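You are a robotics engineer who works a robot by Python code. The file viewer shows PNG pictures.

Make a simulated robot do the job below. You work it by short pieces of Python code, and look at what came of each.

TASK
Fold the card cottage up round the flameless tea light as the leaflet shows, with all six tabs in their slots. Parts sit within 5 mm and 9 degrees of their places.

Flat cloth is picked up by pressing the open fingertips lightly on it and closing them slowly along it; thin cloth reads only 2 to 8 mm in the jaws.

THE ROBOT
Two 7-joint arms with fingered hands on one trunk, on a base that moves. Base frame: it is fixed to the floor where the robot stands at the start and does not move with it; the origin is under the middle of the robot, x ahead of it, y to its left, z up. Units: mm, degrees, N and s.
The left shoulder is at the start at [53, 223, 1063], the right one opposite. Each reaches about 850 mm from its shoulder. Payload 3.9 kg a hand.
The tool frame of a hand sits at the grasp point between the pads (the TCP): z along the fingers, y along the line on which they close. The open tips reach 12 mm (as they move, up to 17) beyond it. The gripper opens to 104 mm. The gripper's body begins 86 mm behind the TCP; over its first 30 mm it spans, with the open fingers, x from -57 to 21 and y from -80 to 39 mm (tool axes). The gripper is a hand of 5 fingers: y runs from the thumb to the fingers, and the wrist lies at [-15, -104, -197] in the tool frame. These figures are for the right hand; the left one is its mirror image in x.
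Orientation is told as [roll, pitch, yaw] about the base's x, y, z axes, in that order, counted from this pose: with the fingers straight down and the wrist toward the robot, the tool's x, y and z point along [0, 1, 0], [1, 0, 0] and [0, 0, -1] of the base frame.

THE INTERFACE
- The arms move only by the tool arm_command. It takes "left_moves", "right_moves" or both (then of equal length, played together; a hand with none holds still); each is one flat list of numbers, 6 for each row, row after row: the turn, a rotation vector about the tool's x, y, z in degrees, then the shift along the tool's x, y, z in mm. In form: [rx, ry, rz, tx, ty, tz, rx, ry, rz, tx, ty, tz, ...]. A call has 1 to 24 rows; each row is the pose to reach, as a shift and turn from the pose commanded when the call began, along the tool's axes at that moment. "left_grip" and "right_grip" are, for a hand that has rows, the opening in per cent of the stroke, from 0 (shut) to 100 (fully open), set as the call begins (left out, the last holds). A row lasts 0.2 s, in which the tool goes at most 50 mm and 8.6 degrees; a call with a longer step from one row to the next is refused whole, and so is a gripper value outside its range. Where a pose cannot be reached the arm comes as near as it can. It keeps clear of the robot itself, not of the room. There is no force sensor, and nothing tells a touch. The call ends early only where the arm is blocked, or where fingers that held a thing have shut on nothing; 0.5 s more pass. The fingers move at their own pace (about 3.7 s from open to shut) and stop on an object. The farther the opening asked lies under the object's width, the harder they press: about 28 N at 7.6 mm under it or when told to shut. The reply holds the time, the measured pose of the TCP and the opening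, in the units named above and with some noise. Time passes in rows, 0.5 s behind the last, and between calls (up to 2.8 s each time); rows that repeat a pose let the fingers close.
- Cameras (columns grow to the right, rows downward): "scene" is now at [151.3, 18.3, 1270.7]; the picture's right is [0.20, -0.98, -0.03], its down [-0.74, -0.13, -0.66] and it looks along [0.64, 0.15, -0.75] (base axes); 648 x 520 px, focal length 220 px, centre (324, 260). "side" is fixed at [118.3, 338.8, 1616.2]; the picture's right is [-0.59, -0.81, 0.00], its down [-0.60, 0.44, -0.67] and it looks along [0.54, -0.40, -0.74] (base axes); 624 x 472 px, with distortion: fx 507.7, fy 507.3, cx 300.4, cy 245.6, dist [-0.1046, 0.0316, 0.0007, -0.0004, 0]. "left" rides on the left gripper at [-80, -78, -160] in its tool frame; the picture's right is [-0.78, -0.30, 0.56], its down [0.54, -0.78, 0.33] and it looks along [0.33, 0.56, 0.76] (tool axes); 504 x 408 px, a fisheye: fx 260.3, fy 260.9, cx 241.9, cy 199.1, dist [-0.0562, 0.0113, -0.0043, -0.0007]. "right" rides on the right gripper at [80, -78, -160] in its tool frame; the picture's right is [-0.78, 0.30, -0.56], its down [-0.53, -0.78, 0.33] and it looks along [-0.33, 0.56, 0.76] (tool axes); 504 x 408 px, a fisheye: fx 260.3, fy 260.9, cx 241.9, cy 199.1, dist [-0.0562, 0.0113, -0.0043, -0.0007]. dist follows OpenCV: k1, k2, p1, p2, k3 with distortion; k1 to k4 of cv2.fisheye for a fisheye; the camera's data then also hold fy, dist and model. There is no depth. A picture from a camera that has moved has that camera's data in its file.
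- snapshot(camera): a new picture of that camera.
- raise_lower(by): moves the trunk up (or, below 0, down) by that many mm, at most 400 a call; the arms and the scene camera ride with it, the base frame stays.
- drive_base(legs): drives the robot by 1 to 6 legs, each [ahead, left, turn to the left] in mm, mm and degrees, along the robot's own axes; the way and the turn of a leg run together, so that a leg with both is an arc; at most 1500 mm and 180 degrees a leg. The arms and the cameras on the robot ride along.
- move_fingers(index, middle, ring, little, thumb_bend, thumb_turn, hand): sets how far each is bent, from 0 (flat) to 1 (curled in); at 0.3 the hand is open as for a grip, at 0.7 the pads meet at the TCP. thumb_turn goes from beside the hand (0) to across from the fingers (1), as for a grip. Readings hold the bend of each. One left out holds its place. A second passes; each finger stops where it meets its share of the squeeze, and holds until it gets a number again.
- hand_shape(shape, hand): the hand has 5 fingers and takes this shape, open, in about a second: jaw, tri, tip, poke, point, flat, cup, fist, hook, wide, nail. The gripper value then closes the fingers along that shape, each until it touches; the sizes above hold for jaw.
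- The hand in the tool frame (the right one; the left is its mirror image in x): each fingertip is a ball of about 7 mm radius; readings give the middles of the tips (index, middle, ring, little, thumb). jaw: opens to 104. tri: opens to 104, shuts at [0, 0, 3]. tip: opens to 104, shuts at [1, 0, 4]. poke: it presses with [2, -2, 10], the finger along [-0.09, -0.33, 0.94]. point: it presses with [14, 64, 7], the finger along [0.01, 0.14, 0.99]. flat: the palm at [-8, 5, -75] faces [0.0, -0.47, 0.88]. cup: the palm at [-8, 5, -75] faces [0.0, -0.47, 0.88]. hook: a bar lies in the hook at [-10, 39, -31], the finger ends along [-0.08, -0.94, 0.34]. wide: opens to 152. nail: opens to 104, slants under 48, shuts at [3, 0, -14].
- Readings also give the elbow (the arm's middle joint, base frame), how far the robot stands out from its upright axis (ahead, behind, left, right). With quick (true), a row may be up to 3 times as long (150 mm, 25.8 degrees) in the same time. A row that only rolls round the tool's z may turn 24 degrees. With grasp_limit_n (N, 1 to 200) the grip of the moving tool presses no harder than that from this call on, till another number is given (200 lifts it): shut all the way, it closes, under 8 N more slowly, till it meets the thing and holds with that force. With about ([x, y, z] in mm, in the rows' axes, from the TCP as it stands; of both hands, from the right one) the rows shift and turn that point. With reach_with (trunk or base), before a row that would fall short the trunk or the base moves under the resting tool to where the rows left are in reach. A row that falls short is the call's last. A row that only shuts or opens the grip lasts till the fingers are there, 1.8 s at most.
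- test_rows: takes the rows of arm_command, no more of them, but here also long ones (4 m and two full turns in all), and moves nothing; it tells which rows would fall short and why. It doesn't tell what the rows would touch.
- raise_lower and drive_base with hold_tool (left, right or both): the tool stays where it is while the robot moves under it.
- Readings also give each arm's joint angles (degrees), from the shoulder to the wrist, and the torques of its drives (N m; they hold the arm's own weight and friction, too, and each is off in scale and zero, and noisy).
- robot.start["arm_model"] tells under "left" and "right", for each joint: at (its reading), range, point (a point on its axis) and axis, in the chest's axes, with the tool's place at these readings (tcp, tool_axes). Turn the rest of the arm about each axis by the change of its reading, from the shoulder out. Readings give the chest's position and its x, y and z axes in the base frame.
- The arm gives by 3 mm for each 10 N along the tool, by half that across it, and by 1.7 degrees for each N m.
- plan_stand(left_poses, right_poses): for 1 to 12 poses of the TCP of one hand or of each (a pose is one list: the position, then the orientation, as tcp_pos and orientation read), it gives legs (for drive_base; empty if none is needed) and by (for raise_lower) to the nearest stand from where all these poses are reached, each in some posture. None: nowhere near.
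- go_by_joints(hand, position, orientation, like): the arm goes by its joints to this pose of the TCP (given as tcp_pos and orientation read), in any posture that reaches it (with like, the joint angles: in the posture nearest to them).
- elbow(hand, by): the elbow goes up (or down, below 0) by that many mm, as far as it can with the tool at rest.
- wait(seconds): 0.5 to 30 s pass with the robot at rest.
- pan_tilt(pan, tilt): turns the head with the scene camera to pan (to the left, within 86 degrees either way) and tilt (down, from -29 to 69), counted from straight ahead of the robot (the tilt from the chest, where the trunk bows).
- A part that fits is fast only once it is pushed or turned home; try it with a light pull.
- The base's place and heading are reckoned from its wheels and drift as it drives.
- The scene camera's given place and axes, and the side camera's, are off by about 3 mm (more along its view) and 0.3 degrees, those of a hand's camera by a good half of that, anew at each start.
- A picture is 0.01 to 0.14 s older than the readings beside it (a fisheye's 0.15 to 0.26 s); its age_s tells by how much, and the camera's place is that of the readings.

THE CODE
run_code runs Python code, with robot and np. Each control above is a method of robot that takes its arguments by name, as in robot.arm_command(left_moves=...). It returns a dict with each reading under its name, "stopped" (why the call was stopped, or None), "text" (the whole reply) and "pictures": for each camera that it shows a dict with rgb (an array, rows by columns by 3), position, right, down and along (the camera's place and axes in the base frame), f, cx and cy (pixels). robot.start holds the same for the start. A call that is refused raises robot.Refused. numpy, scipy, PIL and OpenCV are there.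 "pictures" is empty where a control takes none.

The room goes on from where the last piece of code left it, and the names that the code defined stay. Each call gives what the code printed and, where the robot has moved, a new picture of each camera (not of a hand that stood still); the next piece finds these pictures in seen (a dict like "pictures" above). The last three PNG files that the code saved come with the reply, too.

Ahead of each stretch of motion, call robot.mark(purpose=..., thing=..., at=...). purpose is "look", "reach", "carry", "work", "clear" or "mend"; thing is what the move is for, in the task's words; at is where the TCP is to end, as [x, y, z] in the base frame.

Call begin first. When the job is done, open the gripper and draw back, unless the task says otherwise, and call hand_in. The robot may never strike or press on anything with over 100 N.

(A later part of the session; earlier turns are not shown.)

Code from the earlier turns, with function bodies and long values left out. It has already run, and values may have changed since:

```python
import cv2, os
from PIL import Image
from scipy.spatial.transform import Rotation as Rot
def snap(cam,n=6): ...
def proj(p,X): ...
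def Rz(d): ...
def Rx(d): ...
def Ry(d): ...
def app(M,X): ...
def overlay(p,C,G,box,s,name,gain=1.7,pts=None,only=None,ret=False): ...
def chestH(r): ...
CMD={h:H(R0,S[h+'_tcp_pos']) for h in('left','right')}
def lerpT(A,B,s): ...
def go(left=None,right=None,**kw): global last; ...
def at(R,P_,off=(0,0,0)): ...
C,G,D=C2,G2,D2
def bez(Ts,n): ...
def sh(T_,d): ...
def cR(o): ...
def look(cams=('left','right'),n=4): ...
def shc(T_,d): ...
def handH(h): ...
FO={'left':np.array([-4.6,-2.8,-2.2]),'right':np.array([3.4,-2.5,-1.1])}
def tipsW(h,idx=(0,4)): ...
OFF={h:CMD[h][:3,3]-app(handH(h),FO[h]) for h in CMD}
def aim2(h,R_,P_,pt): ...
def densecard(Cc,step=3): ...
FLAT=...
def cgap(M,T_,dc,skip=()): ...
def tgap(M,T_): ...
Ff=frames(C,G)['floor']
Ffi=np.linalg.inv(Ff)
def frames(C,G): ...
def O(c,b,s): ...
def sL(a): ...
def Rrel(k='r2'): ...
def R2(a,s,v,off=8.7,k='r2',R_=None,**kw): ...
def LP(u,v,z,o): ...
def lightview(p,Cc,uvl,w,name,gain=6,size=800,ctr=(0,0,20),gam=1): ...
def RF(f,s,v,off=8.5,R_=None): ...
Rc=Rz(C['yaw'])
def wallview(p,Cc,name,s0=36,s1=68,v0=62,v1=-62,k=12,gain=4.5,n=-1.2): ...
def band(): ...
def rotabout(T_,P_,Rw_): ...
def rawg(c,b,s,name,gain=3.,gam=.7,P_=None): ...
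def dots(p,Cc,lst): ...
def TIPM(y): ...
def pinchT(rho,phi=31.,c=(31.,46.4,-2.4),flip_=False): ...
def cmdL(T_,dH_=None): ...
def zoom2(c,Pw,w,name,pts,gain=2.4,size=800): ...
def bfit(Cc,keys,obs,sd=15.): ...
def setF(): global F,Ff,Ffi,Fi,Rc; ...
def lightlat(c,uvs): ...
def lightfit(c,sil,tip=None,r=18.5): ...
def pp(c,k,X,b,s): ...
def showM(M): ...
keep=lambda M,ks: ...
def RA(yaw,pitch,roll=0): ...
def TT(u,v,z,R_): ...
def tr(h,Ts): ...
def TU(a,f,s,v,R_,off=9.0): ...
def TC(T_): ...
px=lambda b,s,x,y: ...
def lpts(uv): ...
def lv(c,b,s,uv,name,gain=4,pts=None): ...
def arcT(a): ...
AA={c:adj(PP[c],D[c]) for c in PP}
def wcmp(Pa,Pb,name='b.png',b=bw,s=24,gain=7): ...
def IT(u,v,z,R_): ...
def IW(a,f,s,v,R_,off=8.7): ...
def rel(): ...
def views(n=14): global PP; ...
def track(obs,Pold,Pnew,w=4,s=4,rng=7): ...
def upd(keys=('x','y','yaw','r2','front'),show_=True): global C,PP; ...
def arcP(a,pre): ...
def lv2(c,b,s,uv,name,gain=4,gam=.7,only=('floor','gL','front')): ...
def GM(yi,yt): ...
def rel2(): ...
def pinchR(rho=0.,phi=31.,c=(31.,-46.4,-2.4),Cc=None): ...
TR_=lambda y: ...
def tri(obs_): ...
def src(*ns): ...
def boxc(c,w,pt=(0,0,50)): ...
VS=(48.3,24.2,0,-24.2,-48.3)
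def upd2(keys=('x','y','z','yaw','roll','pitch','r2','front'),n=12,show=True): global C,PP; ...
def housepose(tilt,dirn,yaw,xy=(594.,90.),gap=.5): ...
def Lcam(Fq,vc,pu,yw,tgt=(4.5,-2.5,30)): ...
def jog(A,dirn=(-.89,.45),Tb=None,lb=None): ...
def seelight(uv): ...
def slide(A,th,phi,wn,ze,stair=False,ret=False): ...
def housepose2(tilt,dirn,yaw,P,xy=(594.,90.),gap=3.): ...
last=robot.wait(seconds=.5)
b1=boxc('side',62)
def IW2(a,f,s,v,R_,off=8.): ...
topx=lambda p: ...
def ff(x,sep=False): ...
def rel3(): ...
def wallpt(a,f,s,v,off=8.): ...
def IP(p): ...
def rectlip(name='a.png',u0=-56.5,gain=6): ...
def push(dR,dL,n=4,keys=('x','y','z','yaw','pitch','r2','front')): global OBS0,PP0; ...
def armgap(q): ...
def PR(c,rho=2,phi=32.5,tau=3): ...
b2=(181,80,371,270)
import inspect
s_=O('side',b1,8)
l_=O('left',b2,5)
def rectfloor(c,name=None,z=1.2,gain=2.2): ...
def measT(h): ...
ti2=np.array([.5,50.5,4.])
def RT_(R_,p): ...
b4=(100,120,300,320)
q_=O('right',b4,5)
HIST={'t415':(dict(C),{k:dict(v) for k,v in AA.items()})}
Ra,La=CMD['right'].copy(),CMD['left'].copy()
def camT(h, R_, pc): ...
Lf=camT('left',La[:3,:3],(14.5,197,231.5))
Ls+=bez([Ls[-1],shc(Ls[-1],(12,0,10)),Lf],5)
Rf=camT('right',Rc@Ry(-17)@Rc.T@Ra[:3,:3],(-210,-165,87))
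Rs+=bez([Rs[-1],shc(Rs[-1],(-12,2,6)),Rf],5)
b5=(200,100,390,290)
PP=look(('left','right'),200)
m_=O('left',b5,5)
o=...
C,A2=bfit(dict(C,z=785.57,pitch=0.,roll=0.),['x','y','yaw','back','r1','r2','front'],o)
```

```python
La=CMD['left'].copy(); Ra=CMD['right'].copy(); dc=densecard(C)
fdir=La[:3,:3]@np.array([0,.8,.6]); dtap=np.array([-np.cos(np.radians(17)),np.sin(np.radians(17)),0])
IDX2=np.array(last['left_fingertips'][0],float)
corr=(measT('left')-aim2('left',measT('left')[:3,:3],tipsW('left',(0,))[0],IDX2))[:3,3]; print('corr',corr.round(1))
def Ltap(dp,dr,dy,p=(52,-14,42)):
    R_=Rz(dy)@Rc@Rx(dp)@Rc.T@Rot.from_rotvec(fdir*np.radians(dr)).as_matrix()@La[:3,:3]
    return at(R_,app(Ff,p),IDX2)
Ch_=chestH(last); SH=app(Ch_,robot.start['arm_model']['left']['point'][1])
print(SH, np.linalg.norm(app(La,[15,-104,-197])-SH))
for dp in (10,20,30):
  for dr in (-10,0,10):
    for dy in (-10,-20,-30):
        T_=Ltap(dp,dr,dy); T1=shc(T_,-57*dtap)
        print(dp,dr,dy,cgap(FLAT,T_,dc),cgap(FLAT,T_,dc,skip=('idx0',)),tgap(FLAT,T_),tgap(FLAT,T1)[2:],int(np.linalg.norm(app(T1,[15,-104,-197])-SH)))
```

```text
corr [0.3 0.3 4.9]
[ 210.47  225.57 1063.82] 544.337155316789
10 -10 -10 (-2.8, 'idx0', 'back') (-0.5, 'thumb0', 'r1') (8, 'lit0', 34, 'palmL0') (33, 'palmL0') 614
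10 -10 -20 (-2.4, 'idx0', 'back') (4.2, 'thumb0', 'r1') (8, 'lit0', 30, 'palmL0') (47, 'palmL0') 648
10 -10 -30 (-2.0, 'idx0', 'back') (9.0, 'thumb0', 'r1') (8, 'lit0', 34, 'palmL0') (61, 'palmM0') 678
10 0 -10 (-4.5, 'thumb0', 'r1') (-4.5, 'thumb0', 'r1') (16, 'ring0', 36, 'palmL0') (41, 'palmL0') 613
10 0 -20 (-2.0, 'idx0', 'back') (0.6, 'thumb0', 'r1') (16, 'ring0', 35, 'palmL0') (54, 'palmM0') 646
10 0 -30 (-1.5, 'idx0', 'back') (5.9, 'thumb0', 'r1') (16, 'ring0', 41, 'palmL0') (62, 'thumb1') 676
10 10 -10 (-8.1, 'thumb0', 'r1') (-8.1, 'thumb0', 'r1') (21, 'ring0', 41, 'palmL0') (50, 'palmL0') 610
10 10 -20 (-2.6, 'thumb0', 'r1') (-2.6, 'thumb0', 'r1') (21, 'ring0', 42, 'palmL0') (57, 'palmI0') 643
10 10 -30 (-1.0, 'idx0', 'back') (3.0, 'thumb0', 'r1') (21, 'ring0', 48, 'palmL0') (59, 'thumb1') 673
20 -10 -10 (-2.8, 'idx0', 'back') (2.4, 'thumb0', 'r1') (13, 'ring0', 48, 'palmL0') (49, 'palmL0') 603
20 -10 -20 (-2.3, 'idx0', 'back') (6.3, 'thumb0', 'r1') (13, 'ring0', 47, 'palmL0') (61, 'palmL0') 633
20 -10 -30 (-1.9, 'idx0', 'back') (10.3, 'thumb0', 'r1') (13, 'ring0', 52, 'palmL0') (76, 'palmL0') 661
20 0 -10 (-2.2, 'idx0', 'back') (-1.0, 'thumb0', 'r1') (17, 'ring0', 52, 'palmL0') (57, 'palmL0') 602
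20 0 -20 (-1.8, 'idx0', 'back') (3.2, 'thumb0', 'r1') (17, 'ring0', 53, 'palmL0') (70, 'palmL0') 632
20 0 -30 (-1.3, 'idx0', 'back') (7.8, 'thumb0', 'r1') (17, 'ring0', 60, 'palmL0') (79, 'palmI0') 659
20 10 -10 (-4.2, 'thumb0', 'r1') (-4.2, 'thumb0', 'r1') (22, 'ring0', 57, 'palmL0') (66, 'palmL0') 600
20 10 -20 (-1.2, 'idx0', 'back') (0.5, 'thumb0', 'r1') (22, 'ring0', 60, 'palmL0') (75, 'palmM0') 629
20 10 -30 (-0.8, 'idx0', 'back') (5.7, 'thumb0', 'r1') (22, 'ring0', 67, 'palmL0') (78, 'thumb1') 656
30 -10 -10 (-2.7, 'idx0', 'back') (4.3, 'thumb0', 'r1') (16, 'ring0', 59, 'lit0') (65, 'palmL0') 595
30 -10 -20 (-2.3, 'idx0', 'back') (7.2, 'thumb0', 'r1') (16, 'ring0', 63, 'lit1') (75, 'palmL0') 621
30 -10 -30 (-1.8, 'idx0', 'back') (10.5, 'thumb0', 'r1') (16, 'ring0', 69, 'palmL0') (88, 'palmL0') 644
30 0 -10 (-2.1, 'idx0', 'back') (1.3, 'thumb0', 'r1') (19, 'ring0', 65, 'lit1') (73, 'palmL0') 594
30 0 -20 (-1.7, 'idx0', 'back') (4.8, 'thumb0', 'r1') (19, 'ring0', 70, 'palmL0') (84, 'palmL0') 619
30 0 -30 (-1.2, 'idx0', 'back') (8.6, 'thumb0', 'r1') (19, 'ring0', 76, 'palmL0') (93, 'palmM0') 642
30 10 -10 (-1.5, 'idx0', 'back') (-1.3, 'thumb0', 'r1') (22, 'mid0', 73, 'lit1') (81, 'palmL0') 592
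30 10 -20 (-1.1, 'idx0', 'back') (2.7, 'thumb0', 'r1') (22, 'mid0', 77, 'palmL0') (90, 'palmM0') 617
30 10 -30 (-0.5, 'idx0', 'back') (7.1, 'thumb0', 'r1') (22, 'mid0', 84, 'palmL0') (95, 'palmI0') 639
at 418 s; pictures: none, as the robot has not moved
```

```python
Tc=sh(Ltap(30,-14,-20,(52.3,-14,46)),OFF['left']+np.array([.3,.3,2.]))
Tst=shc(Tc,-57*dtap)
Ls=bez([La,shc(lerpT(La,Tst,.5),(14,0,4)),Tst],6)+[shc(Tst,d*dtap) for d in (12,48,84,86)]
Fnew=sh(Ff,Rc@(29*dtap))
cpR=np.array([80,-78,-160.]); offR=np.array(AA['right']['position'])-app(measT('right'),cpR)
Rv=at(Rz(5)@Ra[:3,:3],app(Fnew,(-240,-134,81.3))-offR,cpR)
Rs=bez([Ra,Rv],6)
dc2=densecard(dict(C,x=Fnew[0,3],y=Fnew[1,3]))
print(app(np.linalg.inv(Fnew)@Rv,[ti2,[.2,-51.9,3.1]]).round(0),cgap(TR_(50),Rv,dc2),tgap(TR_(50),Rv),Rv[:3,3].round(0))
for T_ in Ls: print(app(Ffi@T_,IDX2).round(0),cgap(FLAT,sh(T_,-OFF['left']),dc),tgap(FLAT,sh(T_,-OFF['left'])))
print(OFF,tr('left',Ls)[:100],tr('right',Rs)[:200])
```

```text
[[-99.  37.  81.]
 [-71. -61.  80.]] (22.1, 'thumb0', 'r2') (74, 'thumb0', 174, 'idx0') [502.  95. 868.]
[ 80. -10. 105.] (47.0, 'idx0', 'r1') (82, 'lit0', 83, 'lit0')
[ 92. -16.  92.] (46.0, 'idx0', 'back') (71, 'lit0', 79, 'lit0')
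[102. -22.  75.] (46.2, 'idx0', 'r1') (55, 'ring0', 77, 'lit0')
[108. -26.  59.] (49.2, 'idx0', 'r1') (38, 'ring0', 77, 'lit0')
[111. -28.  46.] (51.9, 'idx0', 'back') (26, 'ring0', 77, 'lit0')
[112. -28.  41.] (52.4, 'thumb0', 'back') (21, 'ring0', 77, 'palmL0')
[101. -25.  41.] (41.1, 'idx0', 'back') (21, 'ring0', 71, 'lit1')
[ 66. -14.  41.] (6.7, 'idx0', 'back') (21, 'ring0', 63, 'lit1')
[32. -4. 41.] (-7.4, 'idx0', 'r1') (21, 'ring0', 72, 'lit1')
[30. -3. 41.] (-7.6, 'mid0', 'back') (21, 'ring0', 73, 'lit1')
{'left': array([ 4.8,  2.2, -7. ]), 'right': array([ 1.54, -0.38, -3.18])} every row is in reach
left fingertips at the last pose, as now bent (base frame): [[645.0, 98.0, 830 every row is in reach
right fingertips at the last pose, as now bent (base frame): [[490.0, 144.0, 868.0], [467.0, 78.0, 896.0], [466.0, 75.0, 915.0], [466.0, 74.0, 927.0], [521.0, 46.0, 867.0]]
at 418 s; pictures: scene, side
```

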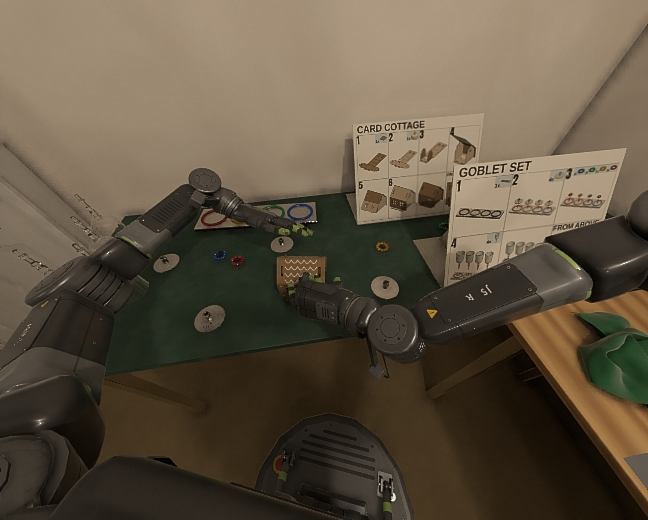

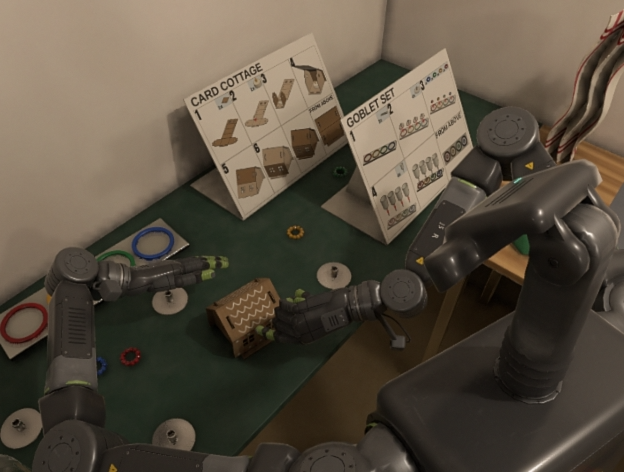

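```python
dlt=(handH('left')-measT('left'))[:3,3]; print(dlt.round(1))
Tc2=sh(at(Tc[:3,:3],app(Ff,(52.3,-14,45)),IDX2+FO['left']),-dlt-np.array([0,-1,2.5])); print((Tc2-Tc)[:3,3].round(1))
Tst=shc(Tc2,-57*dtap)
Ls=bez([La,shc(lerpT(La,Tst,.5),(14,0,4)),Tst],6)+[shc(Tst,d*dtap) for d in (12,48,84,86)]
robot.mark(purpose='mend',thing='nudge the cottage to centre the tea light on its ring',at=Ls[-1][:3,3].round(1).tolist())
go(left=Ls,right=Rs)
PP=look(('left','right','side'),60)
b1=(200,270,324,394); rawg('side',b1,8,'a.png',gain=1.7,gam=.8); rawg('left',b2,5,'b.png',gain=2.4,gam=.7); rawg('right',b4,5,'c.png',gain=3,gam=.7)
```

```text
[-1.4 -5.3 -1.7]
[-0.9  3.  -1.8]
t 421.1 stopped None
left tcp [636.7, 200.2, 840.6] [-32.0, 22.0, -87.1] err [-0.87 -1.35  3.73 -0.18  0.13  0.08] open 0.3
   q [85.6, 41.2, -72.6, 69.4, 108.2, -103.1, -32.8] tau [18.12, 2.27, 6.05, 1.16, 0.86, -0.16, -0.17]
   bend [0.0, 0.0, 0.0, 0.0, 0.71, 0.0] tips [[-10.7, 96.3, -24.1], [10.9, 106.1, -19.9], [33.1, 97.9, -24.4], [54.6, 74.8, -36.5], [-39.7, 55.9, -47.3]]
right tcp [502.5, 95.1, 867.9] [-65.1, -0.9, 107.7] err [ 0.9   0.39 -0.02  0.33  0.04 -0.2 ] open 88.3
   q [107.3, 12.4, -120.1, 134.1, -9.1, -53.6, 35.0] tau [10.21, -0.5, 5.29, 0.86, -0.83, -0.3, 0.14]
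   bend [0.36, 0.93, 0.95, 0.96, 0.35, 0.98] tips [[-0.5, 50.8, 3.9], [-9.2, -5.1, -46.8], [-24.8, -7.0, -55.7], [-36.3, -8.0, -62.5], [0.2, -51.9, 3.1]]
at 421 s; pictures: scene, right, left, side, a.png, b.png, c.png
```

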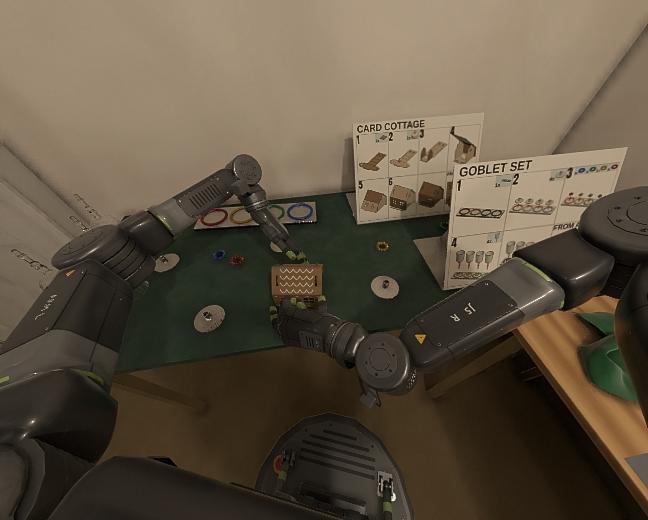

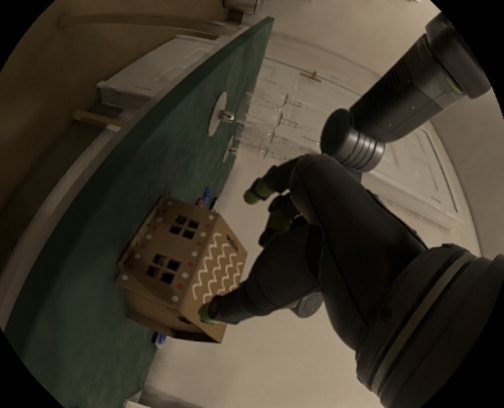

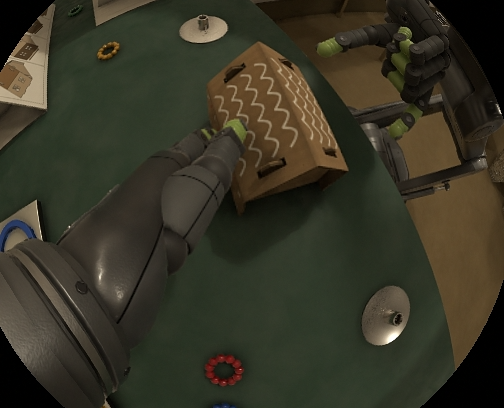

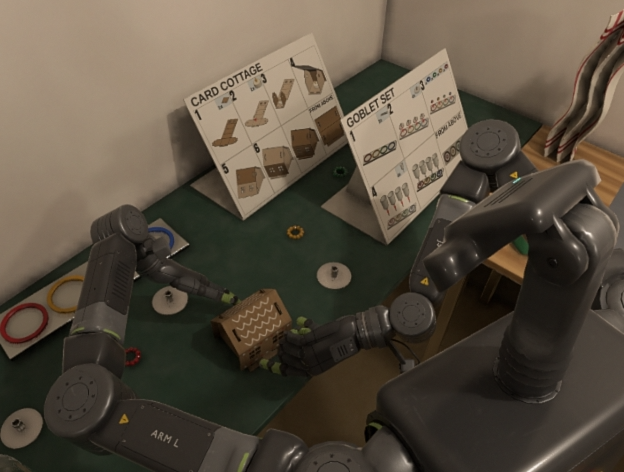

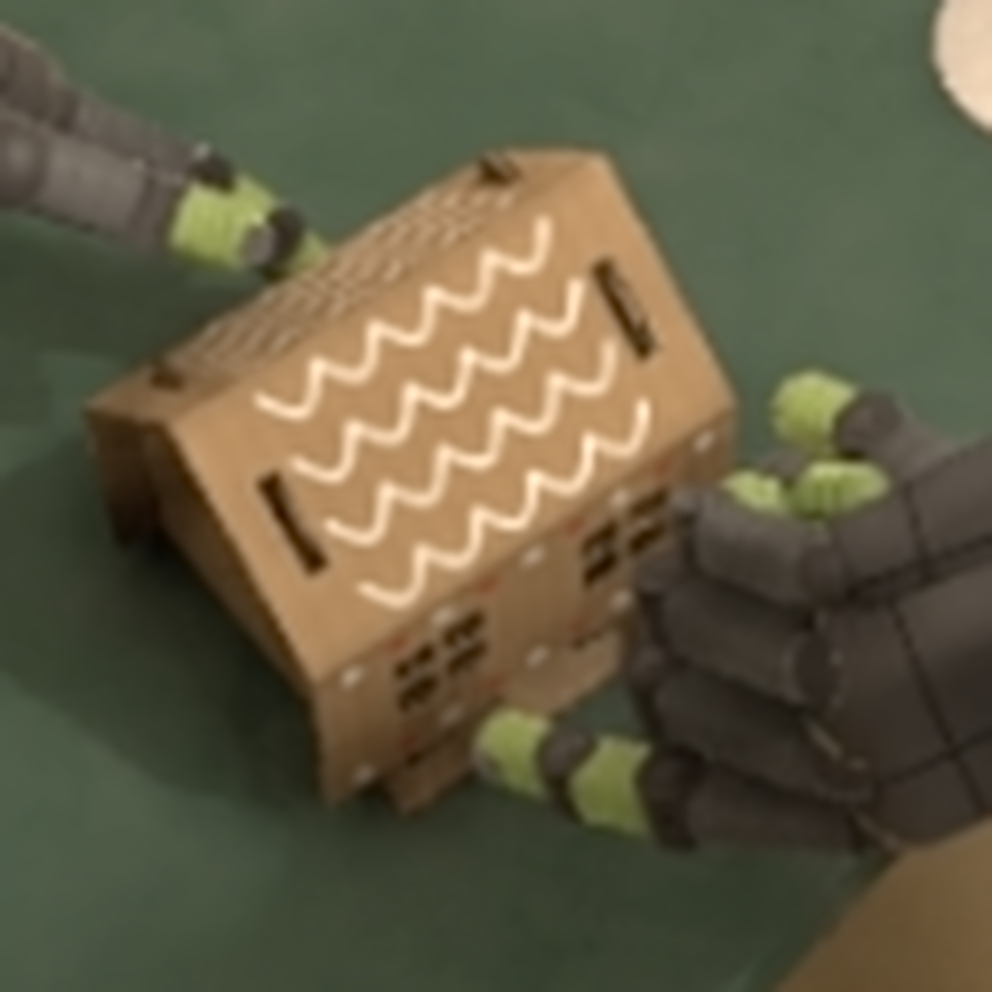

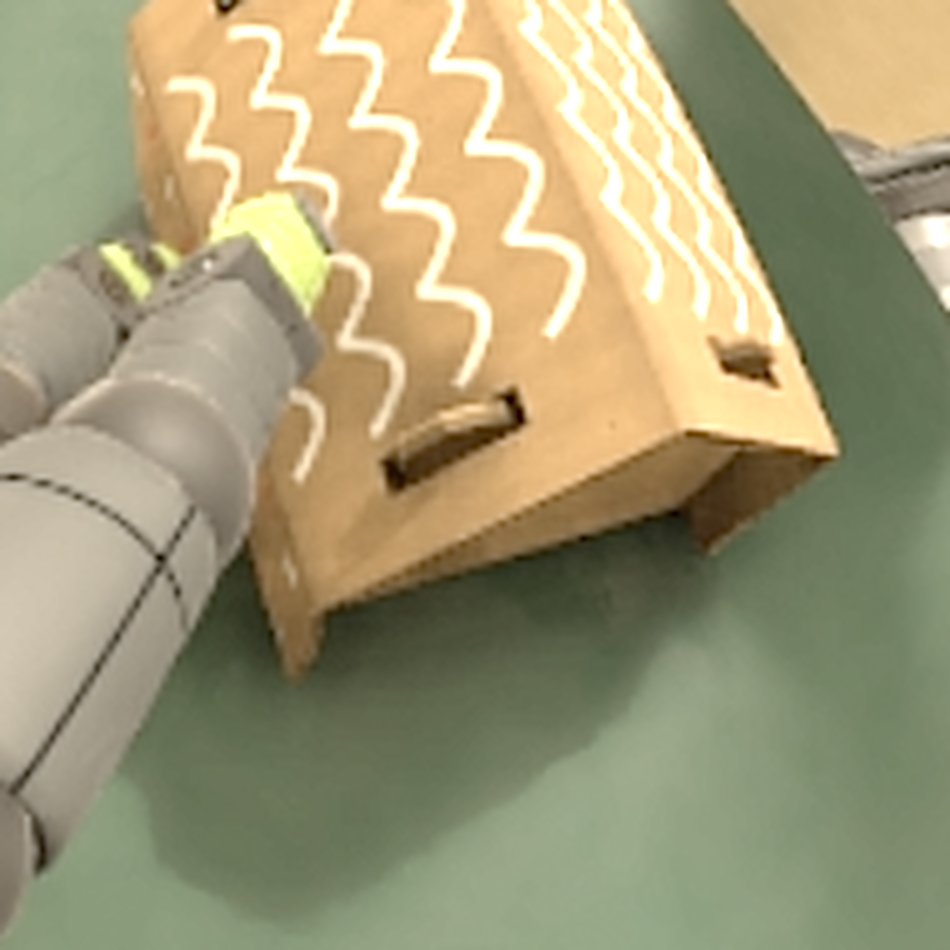

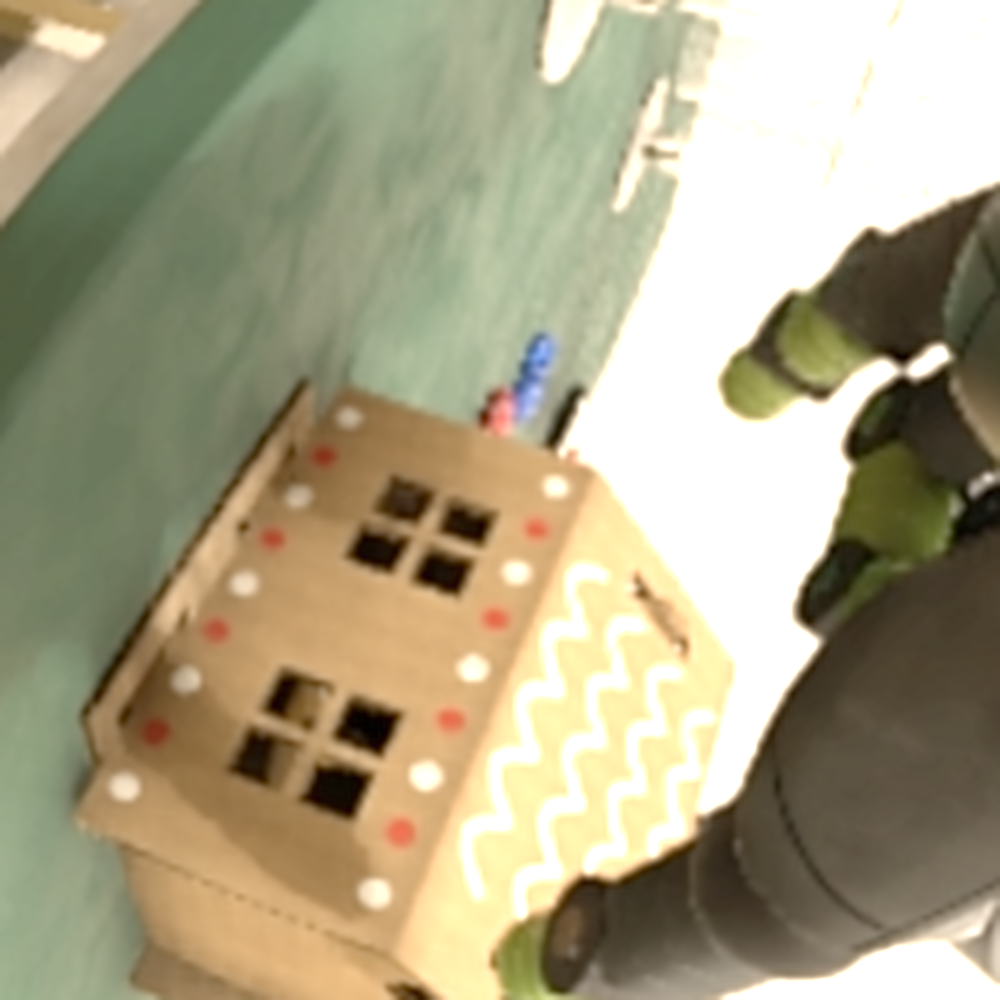

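```python
PP['right']=snap('right',200); s_=O('side',b1,8)
o=[s_('front',[6.7,v,-1.2],*p) for v,p in zip(VS,[(351,676),(444,614),(533,554),(620,495),(704,439)])]+[s_('front',[52.8,48.3,-1.2],364,773),s_('front',[52.8,24.2,-1.2],452,714),s_('front',[52.8,0,-1.2],539,656),
 s_('r2',[0,-57.5,-1.2],604,154),s_('r2',[0,57.5,-1.2],168,424),s_('r1',[0,57.5,-1.2],85,410),s_('floor',[-56.5,44.2,1.2],407,816)]
o+=[q_('front',[52.8,v,-1.2],*p) for v,p in zip(VS,[(347,417),(298,495),(244,583),(186,679),(124,786)])]
o+=[q_('front',[6.7,v,-1.2],*p) for v,p in zip(VS,[(555,485),(516,571),(473,668),(426,775),(375,892)])]+[q_('back',[0,-57.5,0],130,982),q_('floor',[-56.5,44.2,1.2],310,378),q_('floor',[-56.5,-44.2,1.2],87,716)]
o+=[l_('front',[58.6,57.5,0],711,556),l_('r2',[62.3,57.5,0],835,455),l_('r2',[0,57.5,0],683,431),l_('r1',[0,57.5,0],322,613),l_('back',[0,57.5,0],296,686)]
C,A2=bfit(C,['x','y','yaw'],o); setF(); AA.update(A2); OBS0=o; PP0=PP
HIST['t421']=(dict(C),{k:dict(v) for k,v in AA.items()})
print(app(Ffi,AA['right']['position']),app(Ffi,AA['left']['position']),app(Ffi,tipsW('left',(0,1,4))))
lv2('right',(141,250,185,288),16,(0,0),'b.png',gain=5,gam=.7,only=('front',))
```

```text
{'x': 588.7, 'y': 107.4, 'yaw': 3.0} [ 0.2 -0.1 -0.1  0.  -0.1  0.1 -0.1  0.1  0.  -0.1 -0.  -0.1 -0.2 -0.2 -0.3 -0.2  0.   0.5  0.4  0.8 -0.3 -0.5  0.3 -0.4  0.4 -0.   0.2 -0.   0.1 -0.1 -0.
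  0.2  0.1  0.1  0.   0.1  0.  -0.1 -0.  -0.2 -0.1 -0.2 -0.2 -0.1 -0.2  0.1 -0.3  0.2  0.   0.  -0.9 -0.3  0.4  0.2  0.1  0.1  0.1  0.   0.3 -0.2]
[-241.85 -128.57   80.68] [ 68.   95.2 247.1] [[ 51.68 -10.48  45.63]
 [ 67.77 -14.14  28.08]
 [ 39.45  14.21  93.08]]
at 421 s; pictures: b.png
```

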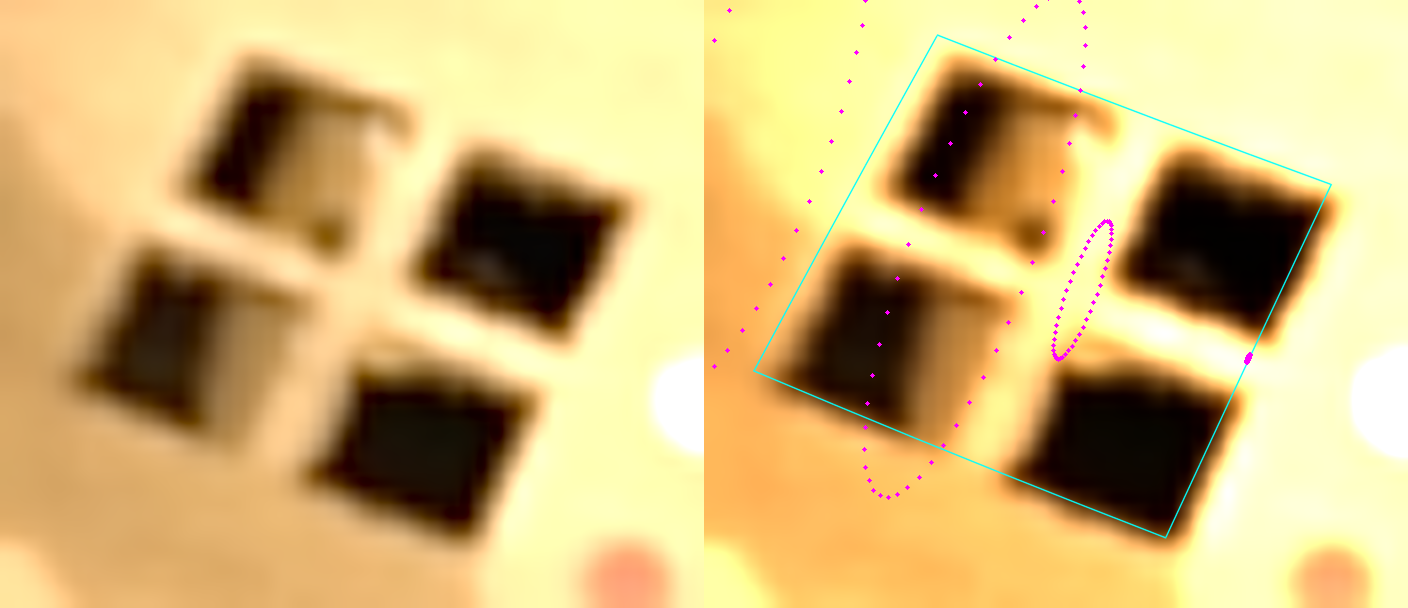

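```python
Lb=CMD['left'].copy(); cpL=np.array([-80,-78,-160.])
h18=HIST['t418']; offL=np.array(h18[1]['left']['position'])-app(La,cpL); print(offL.round(1))
Lv=at(Rz(3)@La[:3,:3],app(Ff,(0,192,214.5))-offL,cpL)
Ls=bez([Lb,shc(lerpT(Lb,Lv,.25),(30,0,4)),Lv],7); dc=densecard(C)
for T_ in Ls: print(app(Ffi@T_,IDX2).round(0),cgap(FLAT,sh(T_,-OFF['left']),dc),tgap(FLAT,sh(T_,-OFF['left'])))
robot.mark(purpose='clear',thing='card cottage',at=Lv[:3,3].round(1).tolist())
if min(cgap(FLAT,sh(T_,-OFF['left']),dc)[0] for T_ in Ls[1:])>6:
    go(left=Ls+[Lv])
    PP=look(('left',),200); PP.update(look(('right','side'),30))
    rawg('left',b5,5,'b.png',gain=2.4,gam=.7)
```

```text
[-1.7 -4.7  1.9]
[62. -8. 43.] (3.0, 'idx0', 'back') (23, 'ring0', 69, 'lit0')
[67. -9. 51.] (8.1, 'idx0', 'back') (30, 'ring0', 68, 'lit0')
[69. -9. 61.] (10.3, 'idx0', 'back') (40, 'ring0', 71, 'lit0')
[65. -8. 73.] (13.6, 'idx0', 'r1') (52, 'ring0', 77, 'lit0')
[57. -5. 84.] (16.0, 'idx0', 'r1') (63, 'lit0', 86, 'lit0')
[48. -1. 93.] (16.0, 'idx0', 'r1') (69, 'lit0', 95, 'lit0')
[45.  1. 96.] (15.6, 'idx0', 'r1') (72, 'lit0', 99, 'lit0')
t 422.9 stopped None
left tcp [601.5, 194.2, 839.8] [-29.9, -11.1, -72.4] err [-2.04 -0.9   1.98 -0.07 -0.12  0.09] open 0.3
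   q [64.5, 61.4, -56.2, 88.1, 128.1, -76.9, -41.6] tau [13.89, 6.26, 6.47, 1.92, 1.16, 0.12, -0.08]
   bend [0.0, 0.0, 0.0, 0.0, 0.71, 0.0] tips [[-10.7, 96.3, -24.1], [10.9, 106.1, -19.9], [33.1, 97.9, -24.4], [54.6, 74.8, -36.5], [-39.7, 55.9, -47.3]]
right tcp [502.5, 95.1, 867.9] [-65.1, -0.9, 107.7] err [ 0.9   0.39 -0.02  0.33  0.04 -0.2 ] open 88.3
   q [107.3, 12.6, -120.2, 134.1, -9.2, -53.5, 35.0] tau [9.94, -0.2, 5.17, 0.68, -0.84, -0.29, 0.16]
   bend [0.36, 0.93, 0.95, 0.96, 0.35, 0.98] tips [[-0.5, 50.8, 3.9], [-9.2, -5.1, -46.8], [-24.8, -7.0, -55.7], [-36.3, -8.0, -62.5], [0.2, -51.9, 3.1]]
at 423 s; pictures: scene, left, side, b.png
```

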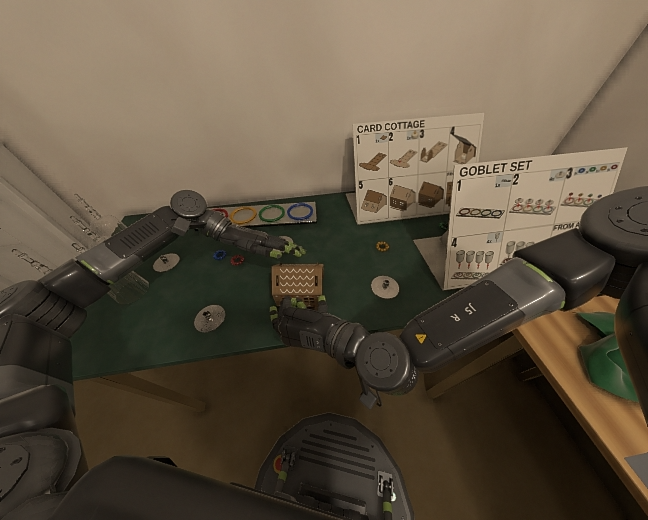

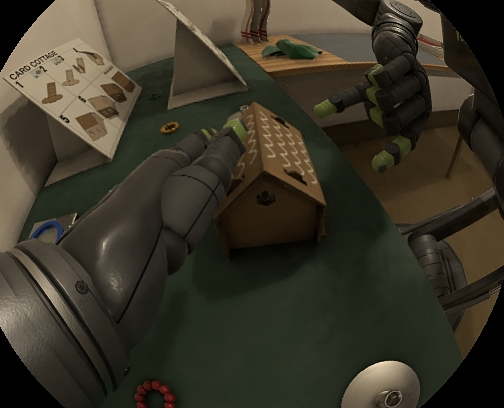

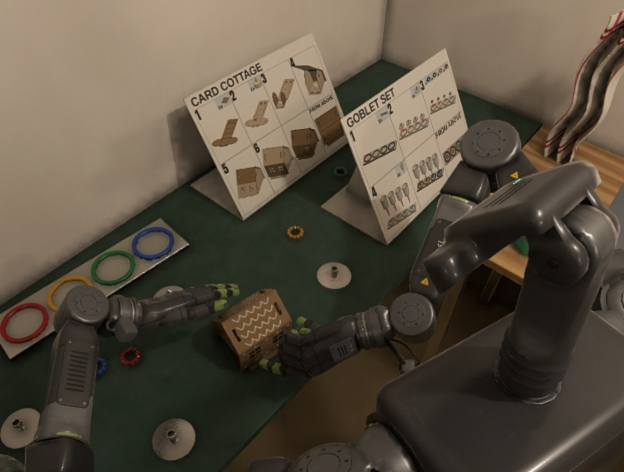

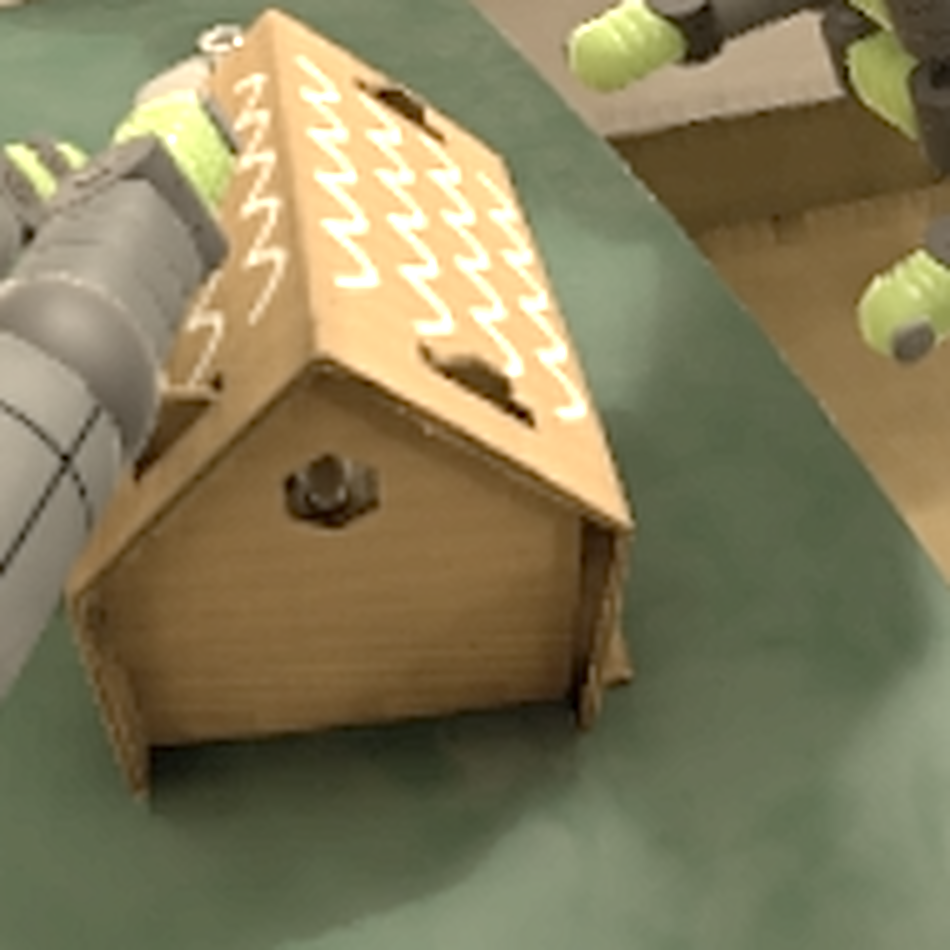

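```python
o=[x for x in track(OBS0,PP0,PP) if x[0]!='left']
o+=[m_('front',[58.6,57.5,0],586,731),m_('r2',[62.3,57.5,0],630,528),m_('r2',[0,-57.5,-1.2],273,7),m_('r2',[0,57.5,0],322,358),m_('r1',[0,57.5,0],73,597),m_('back',[0,57.5,0],142,803),m_('gL',[66.3,0,-1.2],331,489),m_('floor',[-56.5,44.2,1.2],633,677)]
C,A2=bfit(C,['x','y','yaw','back','r1','r2','front'],o); setF(); AA.update(A2); OBS0=o; PP0=PP
print(app(Ffi,AA['left']['position']))
bw=(254,185,278,209); lv2('left',bw,27,(0,0),'a.png')
print([((proj(AA['left'],app(Ff,p))-bw[:2]+.5)*27-.5).round(0) for p in ([0,0,18.2],[1,0,18.2],[0,1,18.2],[0,0,26])])
c18=HIST['t418']; F18=frames(c18[0],G)['floor']; print([((proj(c18[1]['left'],app(F18,p))-np.array((288,200))+.5)*27-.5).round(0) for p in ([-4.9,2.1,18.2],)])
rawg('side',(180,30,360,225),6,'b.png',gain=1.3,gam=1)
```

```text
{'x': 588.3, 'y': 107.3, 'yaw': 2.9, 'back': 90.5, 'r1': 44.8, 'r2': 87.1, 'front': 50.2} [ 0.1 -0.1 -0.2  0.  -0.2  0.  -0.1  0.1  0.  -0.1  0.  -0.  -0.1 -0.1 -0.3 -0.1  0.1  0.4  0.4  0.5 -0.5 -0.4  0.4 -0.1  0.4  0.1  0.2 -0.1  0.1 -0.2 -0.1
  0.1  0.1 -0.1 -0.   0.2  0.   0.  -0.1 -0.1 -0.2 -0.1  0.  -0.   0.2  0.1 -0.5  0.   0.   0.1  0.2  0.5 -0.2 -0.4 -0.   0.1  0.1 -0.5 -0.   1.1 -0.2 -1.4
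  0.4  0.5 -0.2 -0.1]
[  1.11 193.17 214.85]
[array([336., 391.]), array([311., 394.]), array([338., 409.]), array([319., 250.])]
[array([193., 312.])]
at 423 s; pictures: a.png, b.png
```

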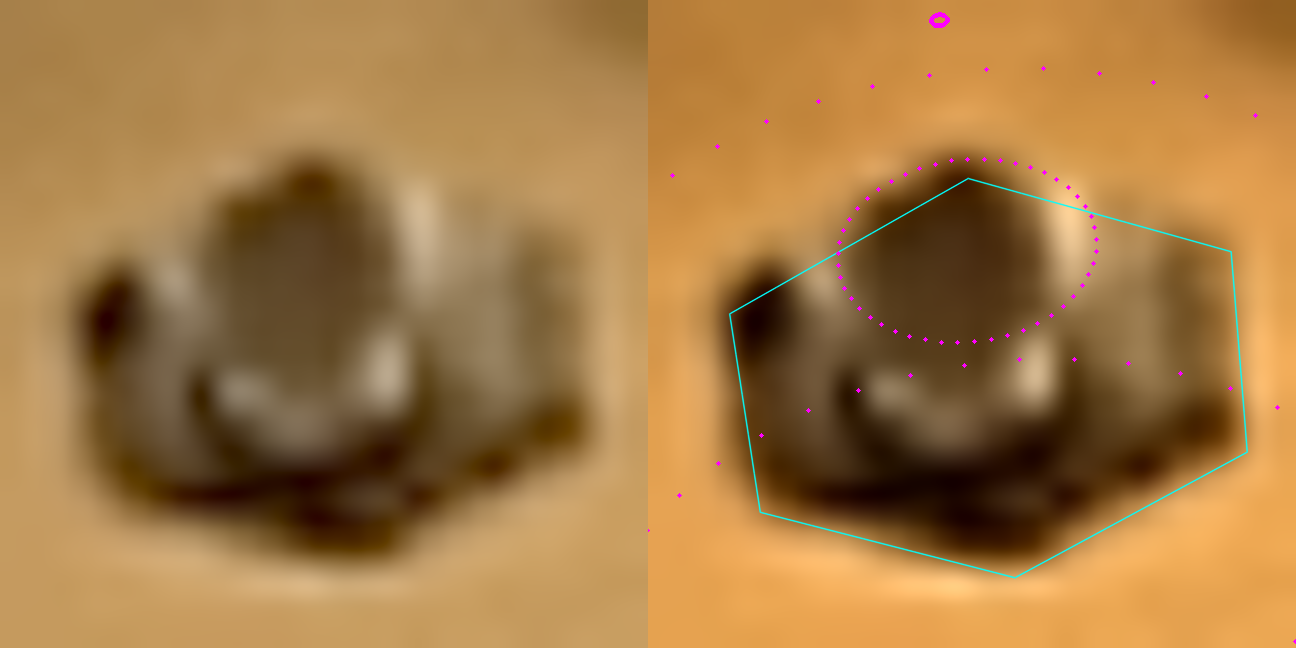

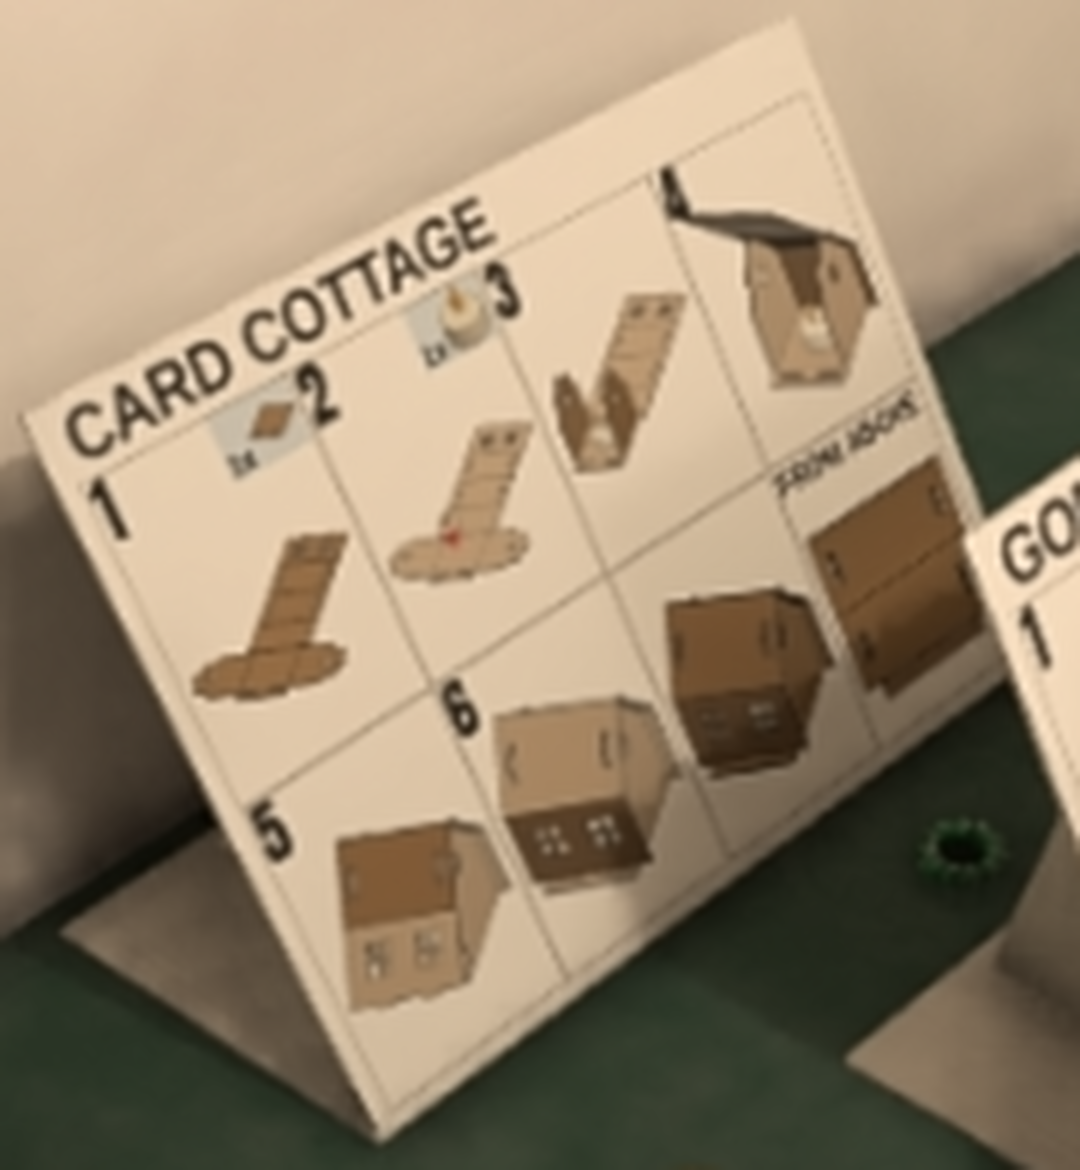

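```python
def rectv(A_,Fq,v,name,u=(65,-65),z=(112,-8),s=9,gain=3.):
    U,Z=np.meshgrid(np.arange(u[0],u[1],np.sign(u[1]-u[0])/s),np.arange(z[0],z[1],-1/s))
    uv=proj(A_,app(Fq,np.c_[U.ravel(),np.full(U.size,v),Z.ravel()])).reshape(U.shape+(2,)).astype(np.float32)
    im=cv2.remap(A_['rgb'].astype(np.float32),uv[...,0],uv[...,1],cv2.INTER_CUBIC); a=(255*np.clip(im*gain/255,0,1)**.7).astype(np.uint8)
    for uu in (44,0,-44):
        for zz in (0,60,104): cv2.drawMarker(a,(int(abs(uu-u[0])*s),int((z[0]-zz)*s)),(0,255,255),cv2.MARKER_CROSS,18,1)
    Image.fromarray(a).save(name)
rectv(AA['left'],Ff,57.5,'a.png'); rectv(c18[1]['left'],F18,57.5,'b.png'); overlay(AA['left'],C,G,(205,160,335,270),8,'c.png',2.6)
```

```text
at 423 s; pictures: a.png, b.png, c.png
```

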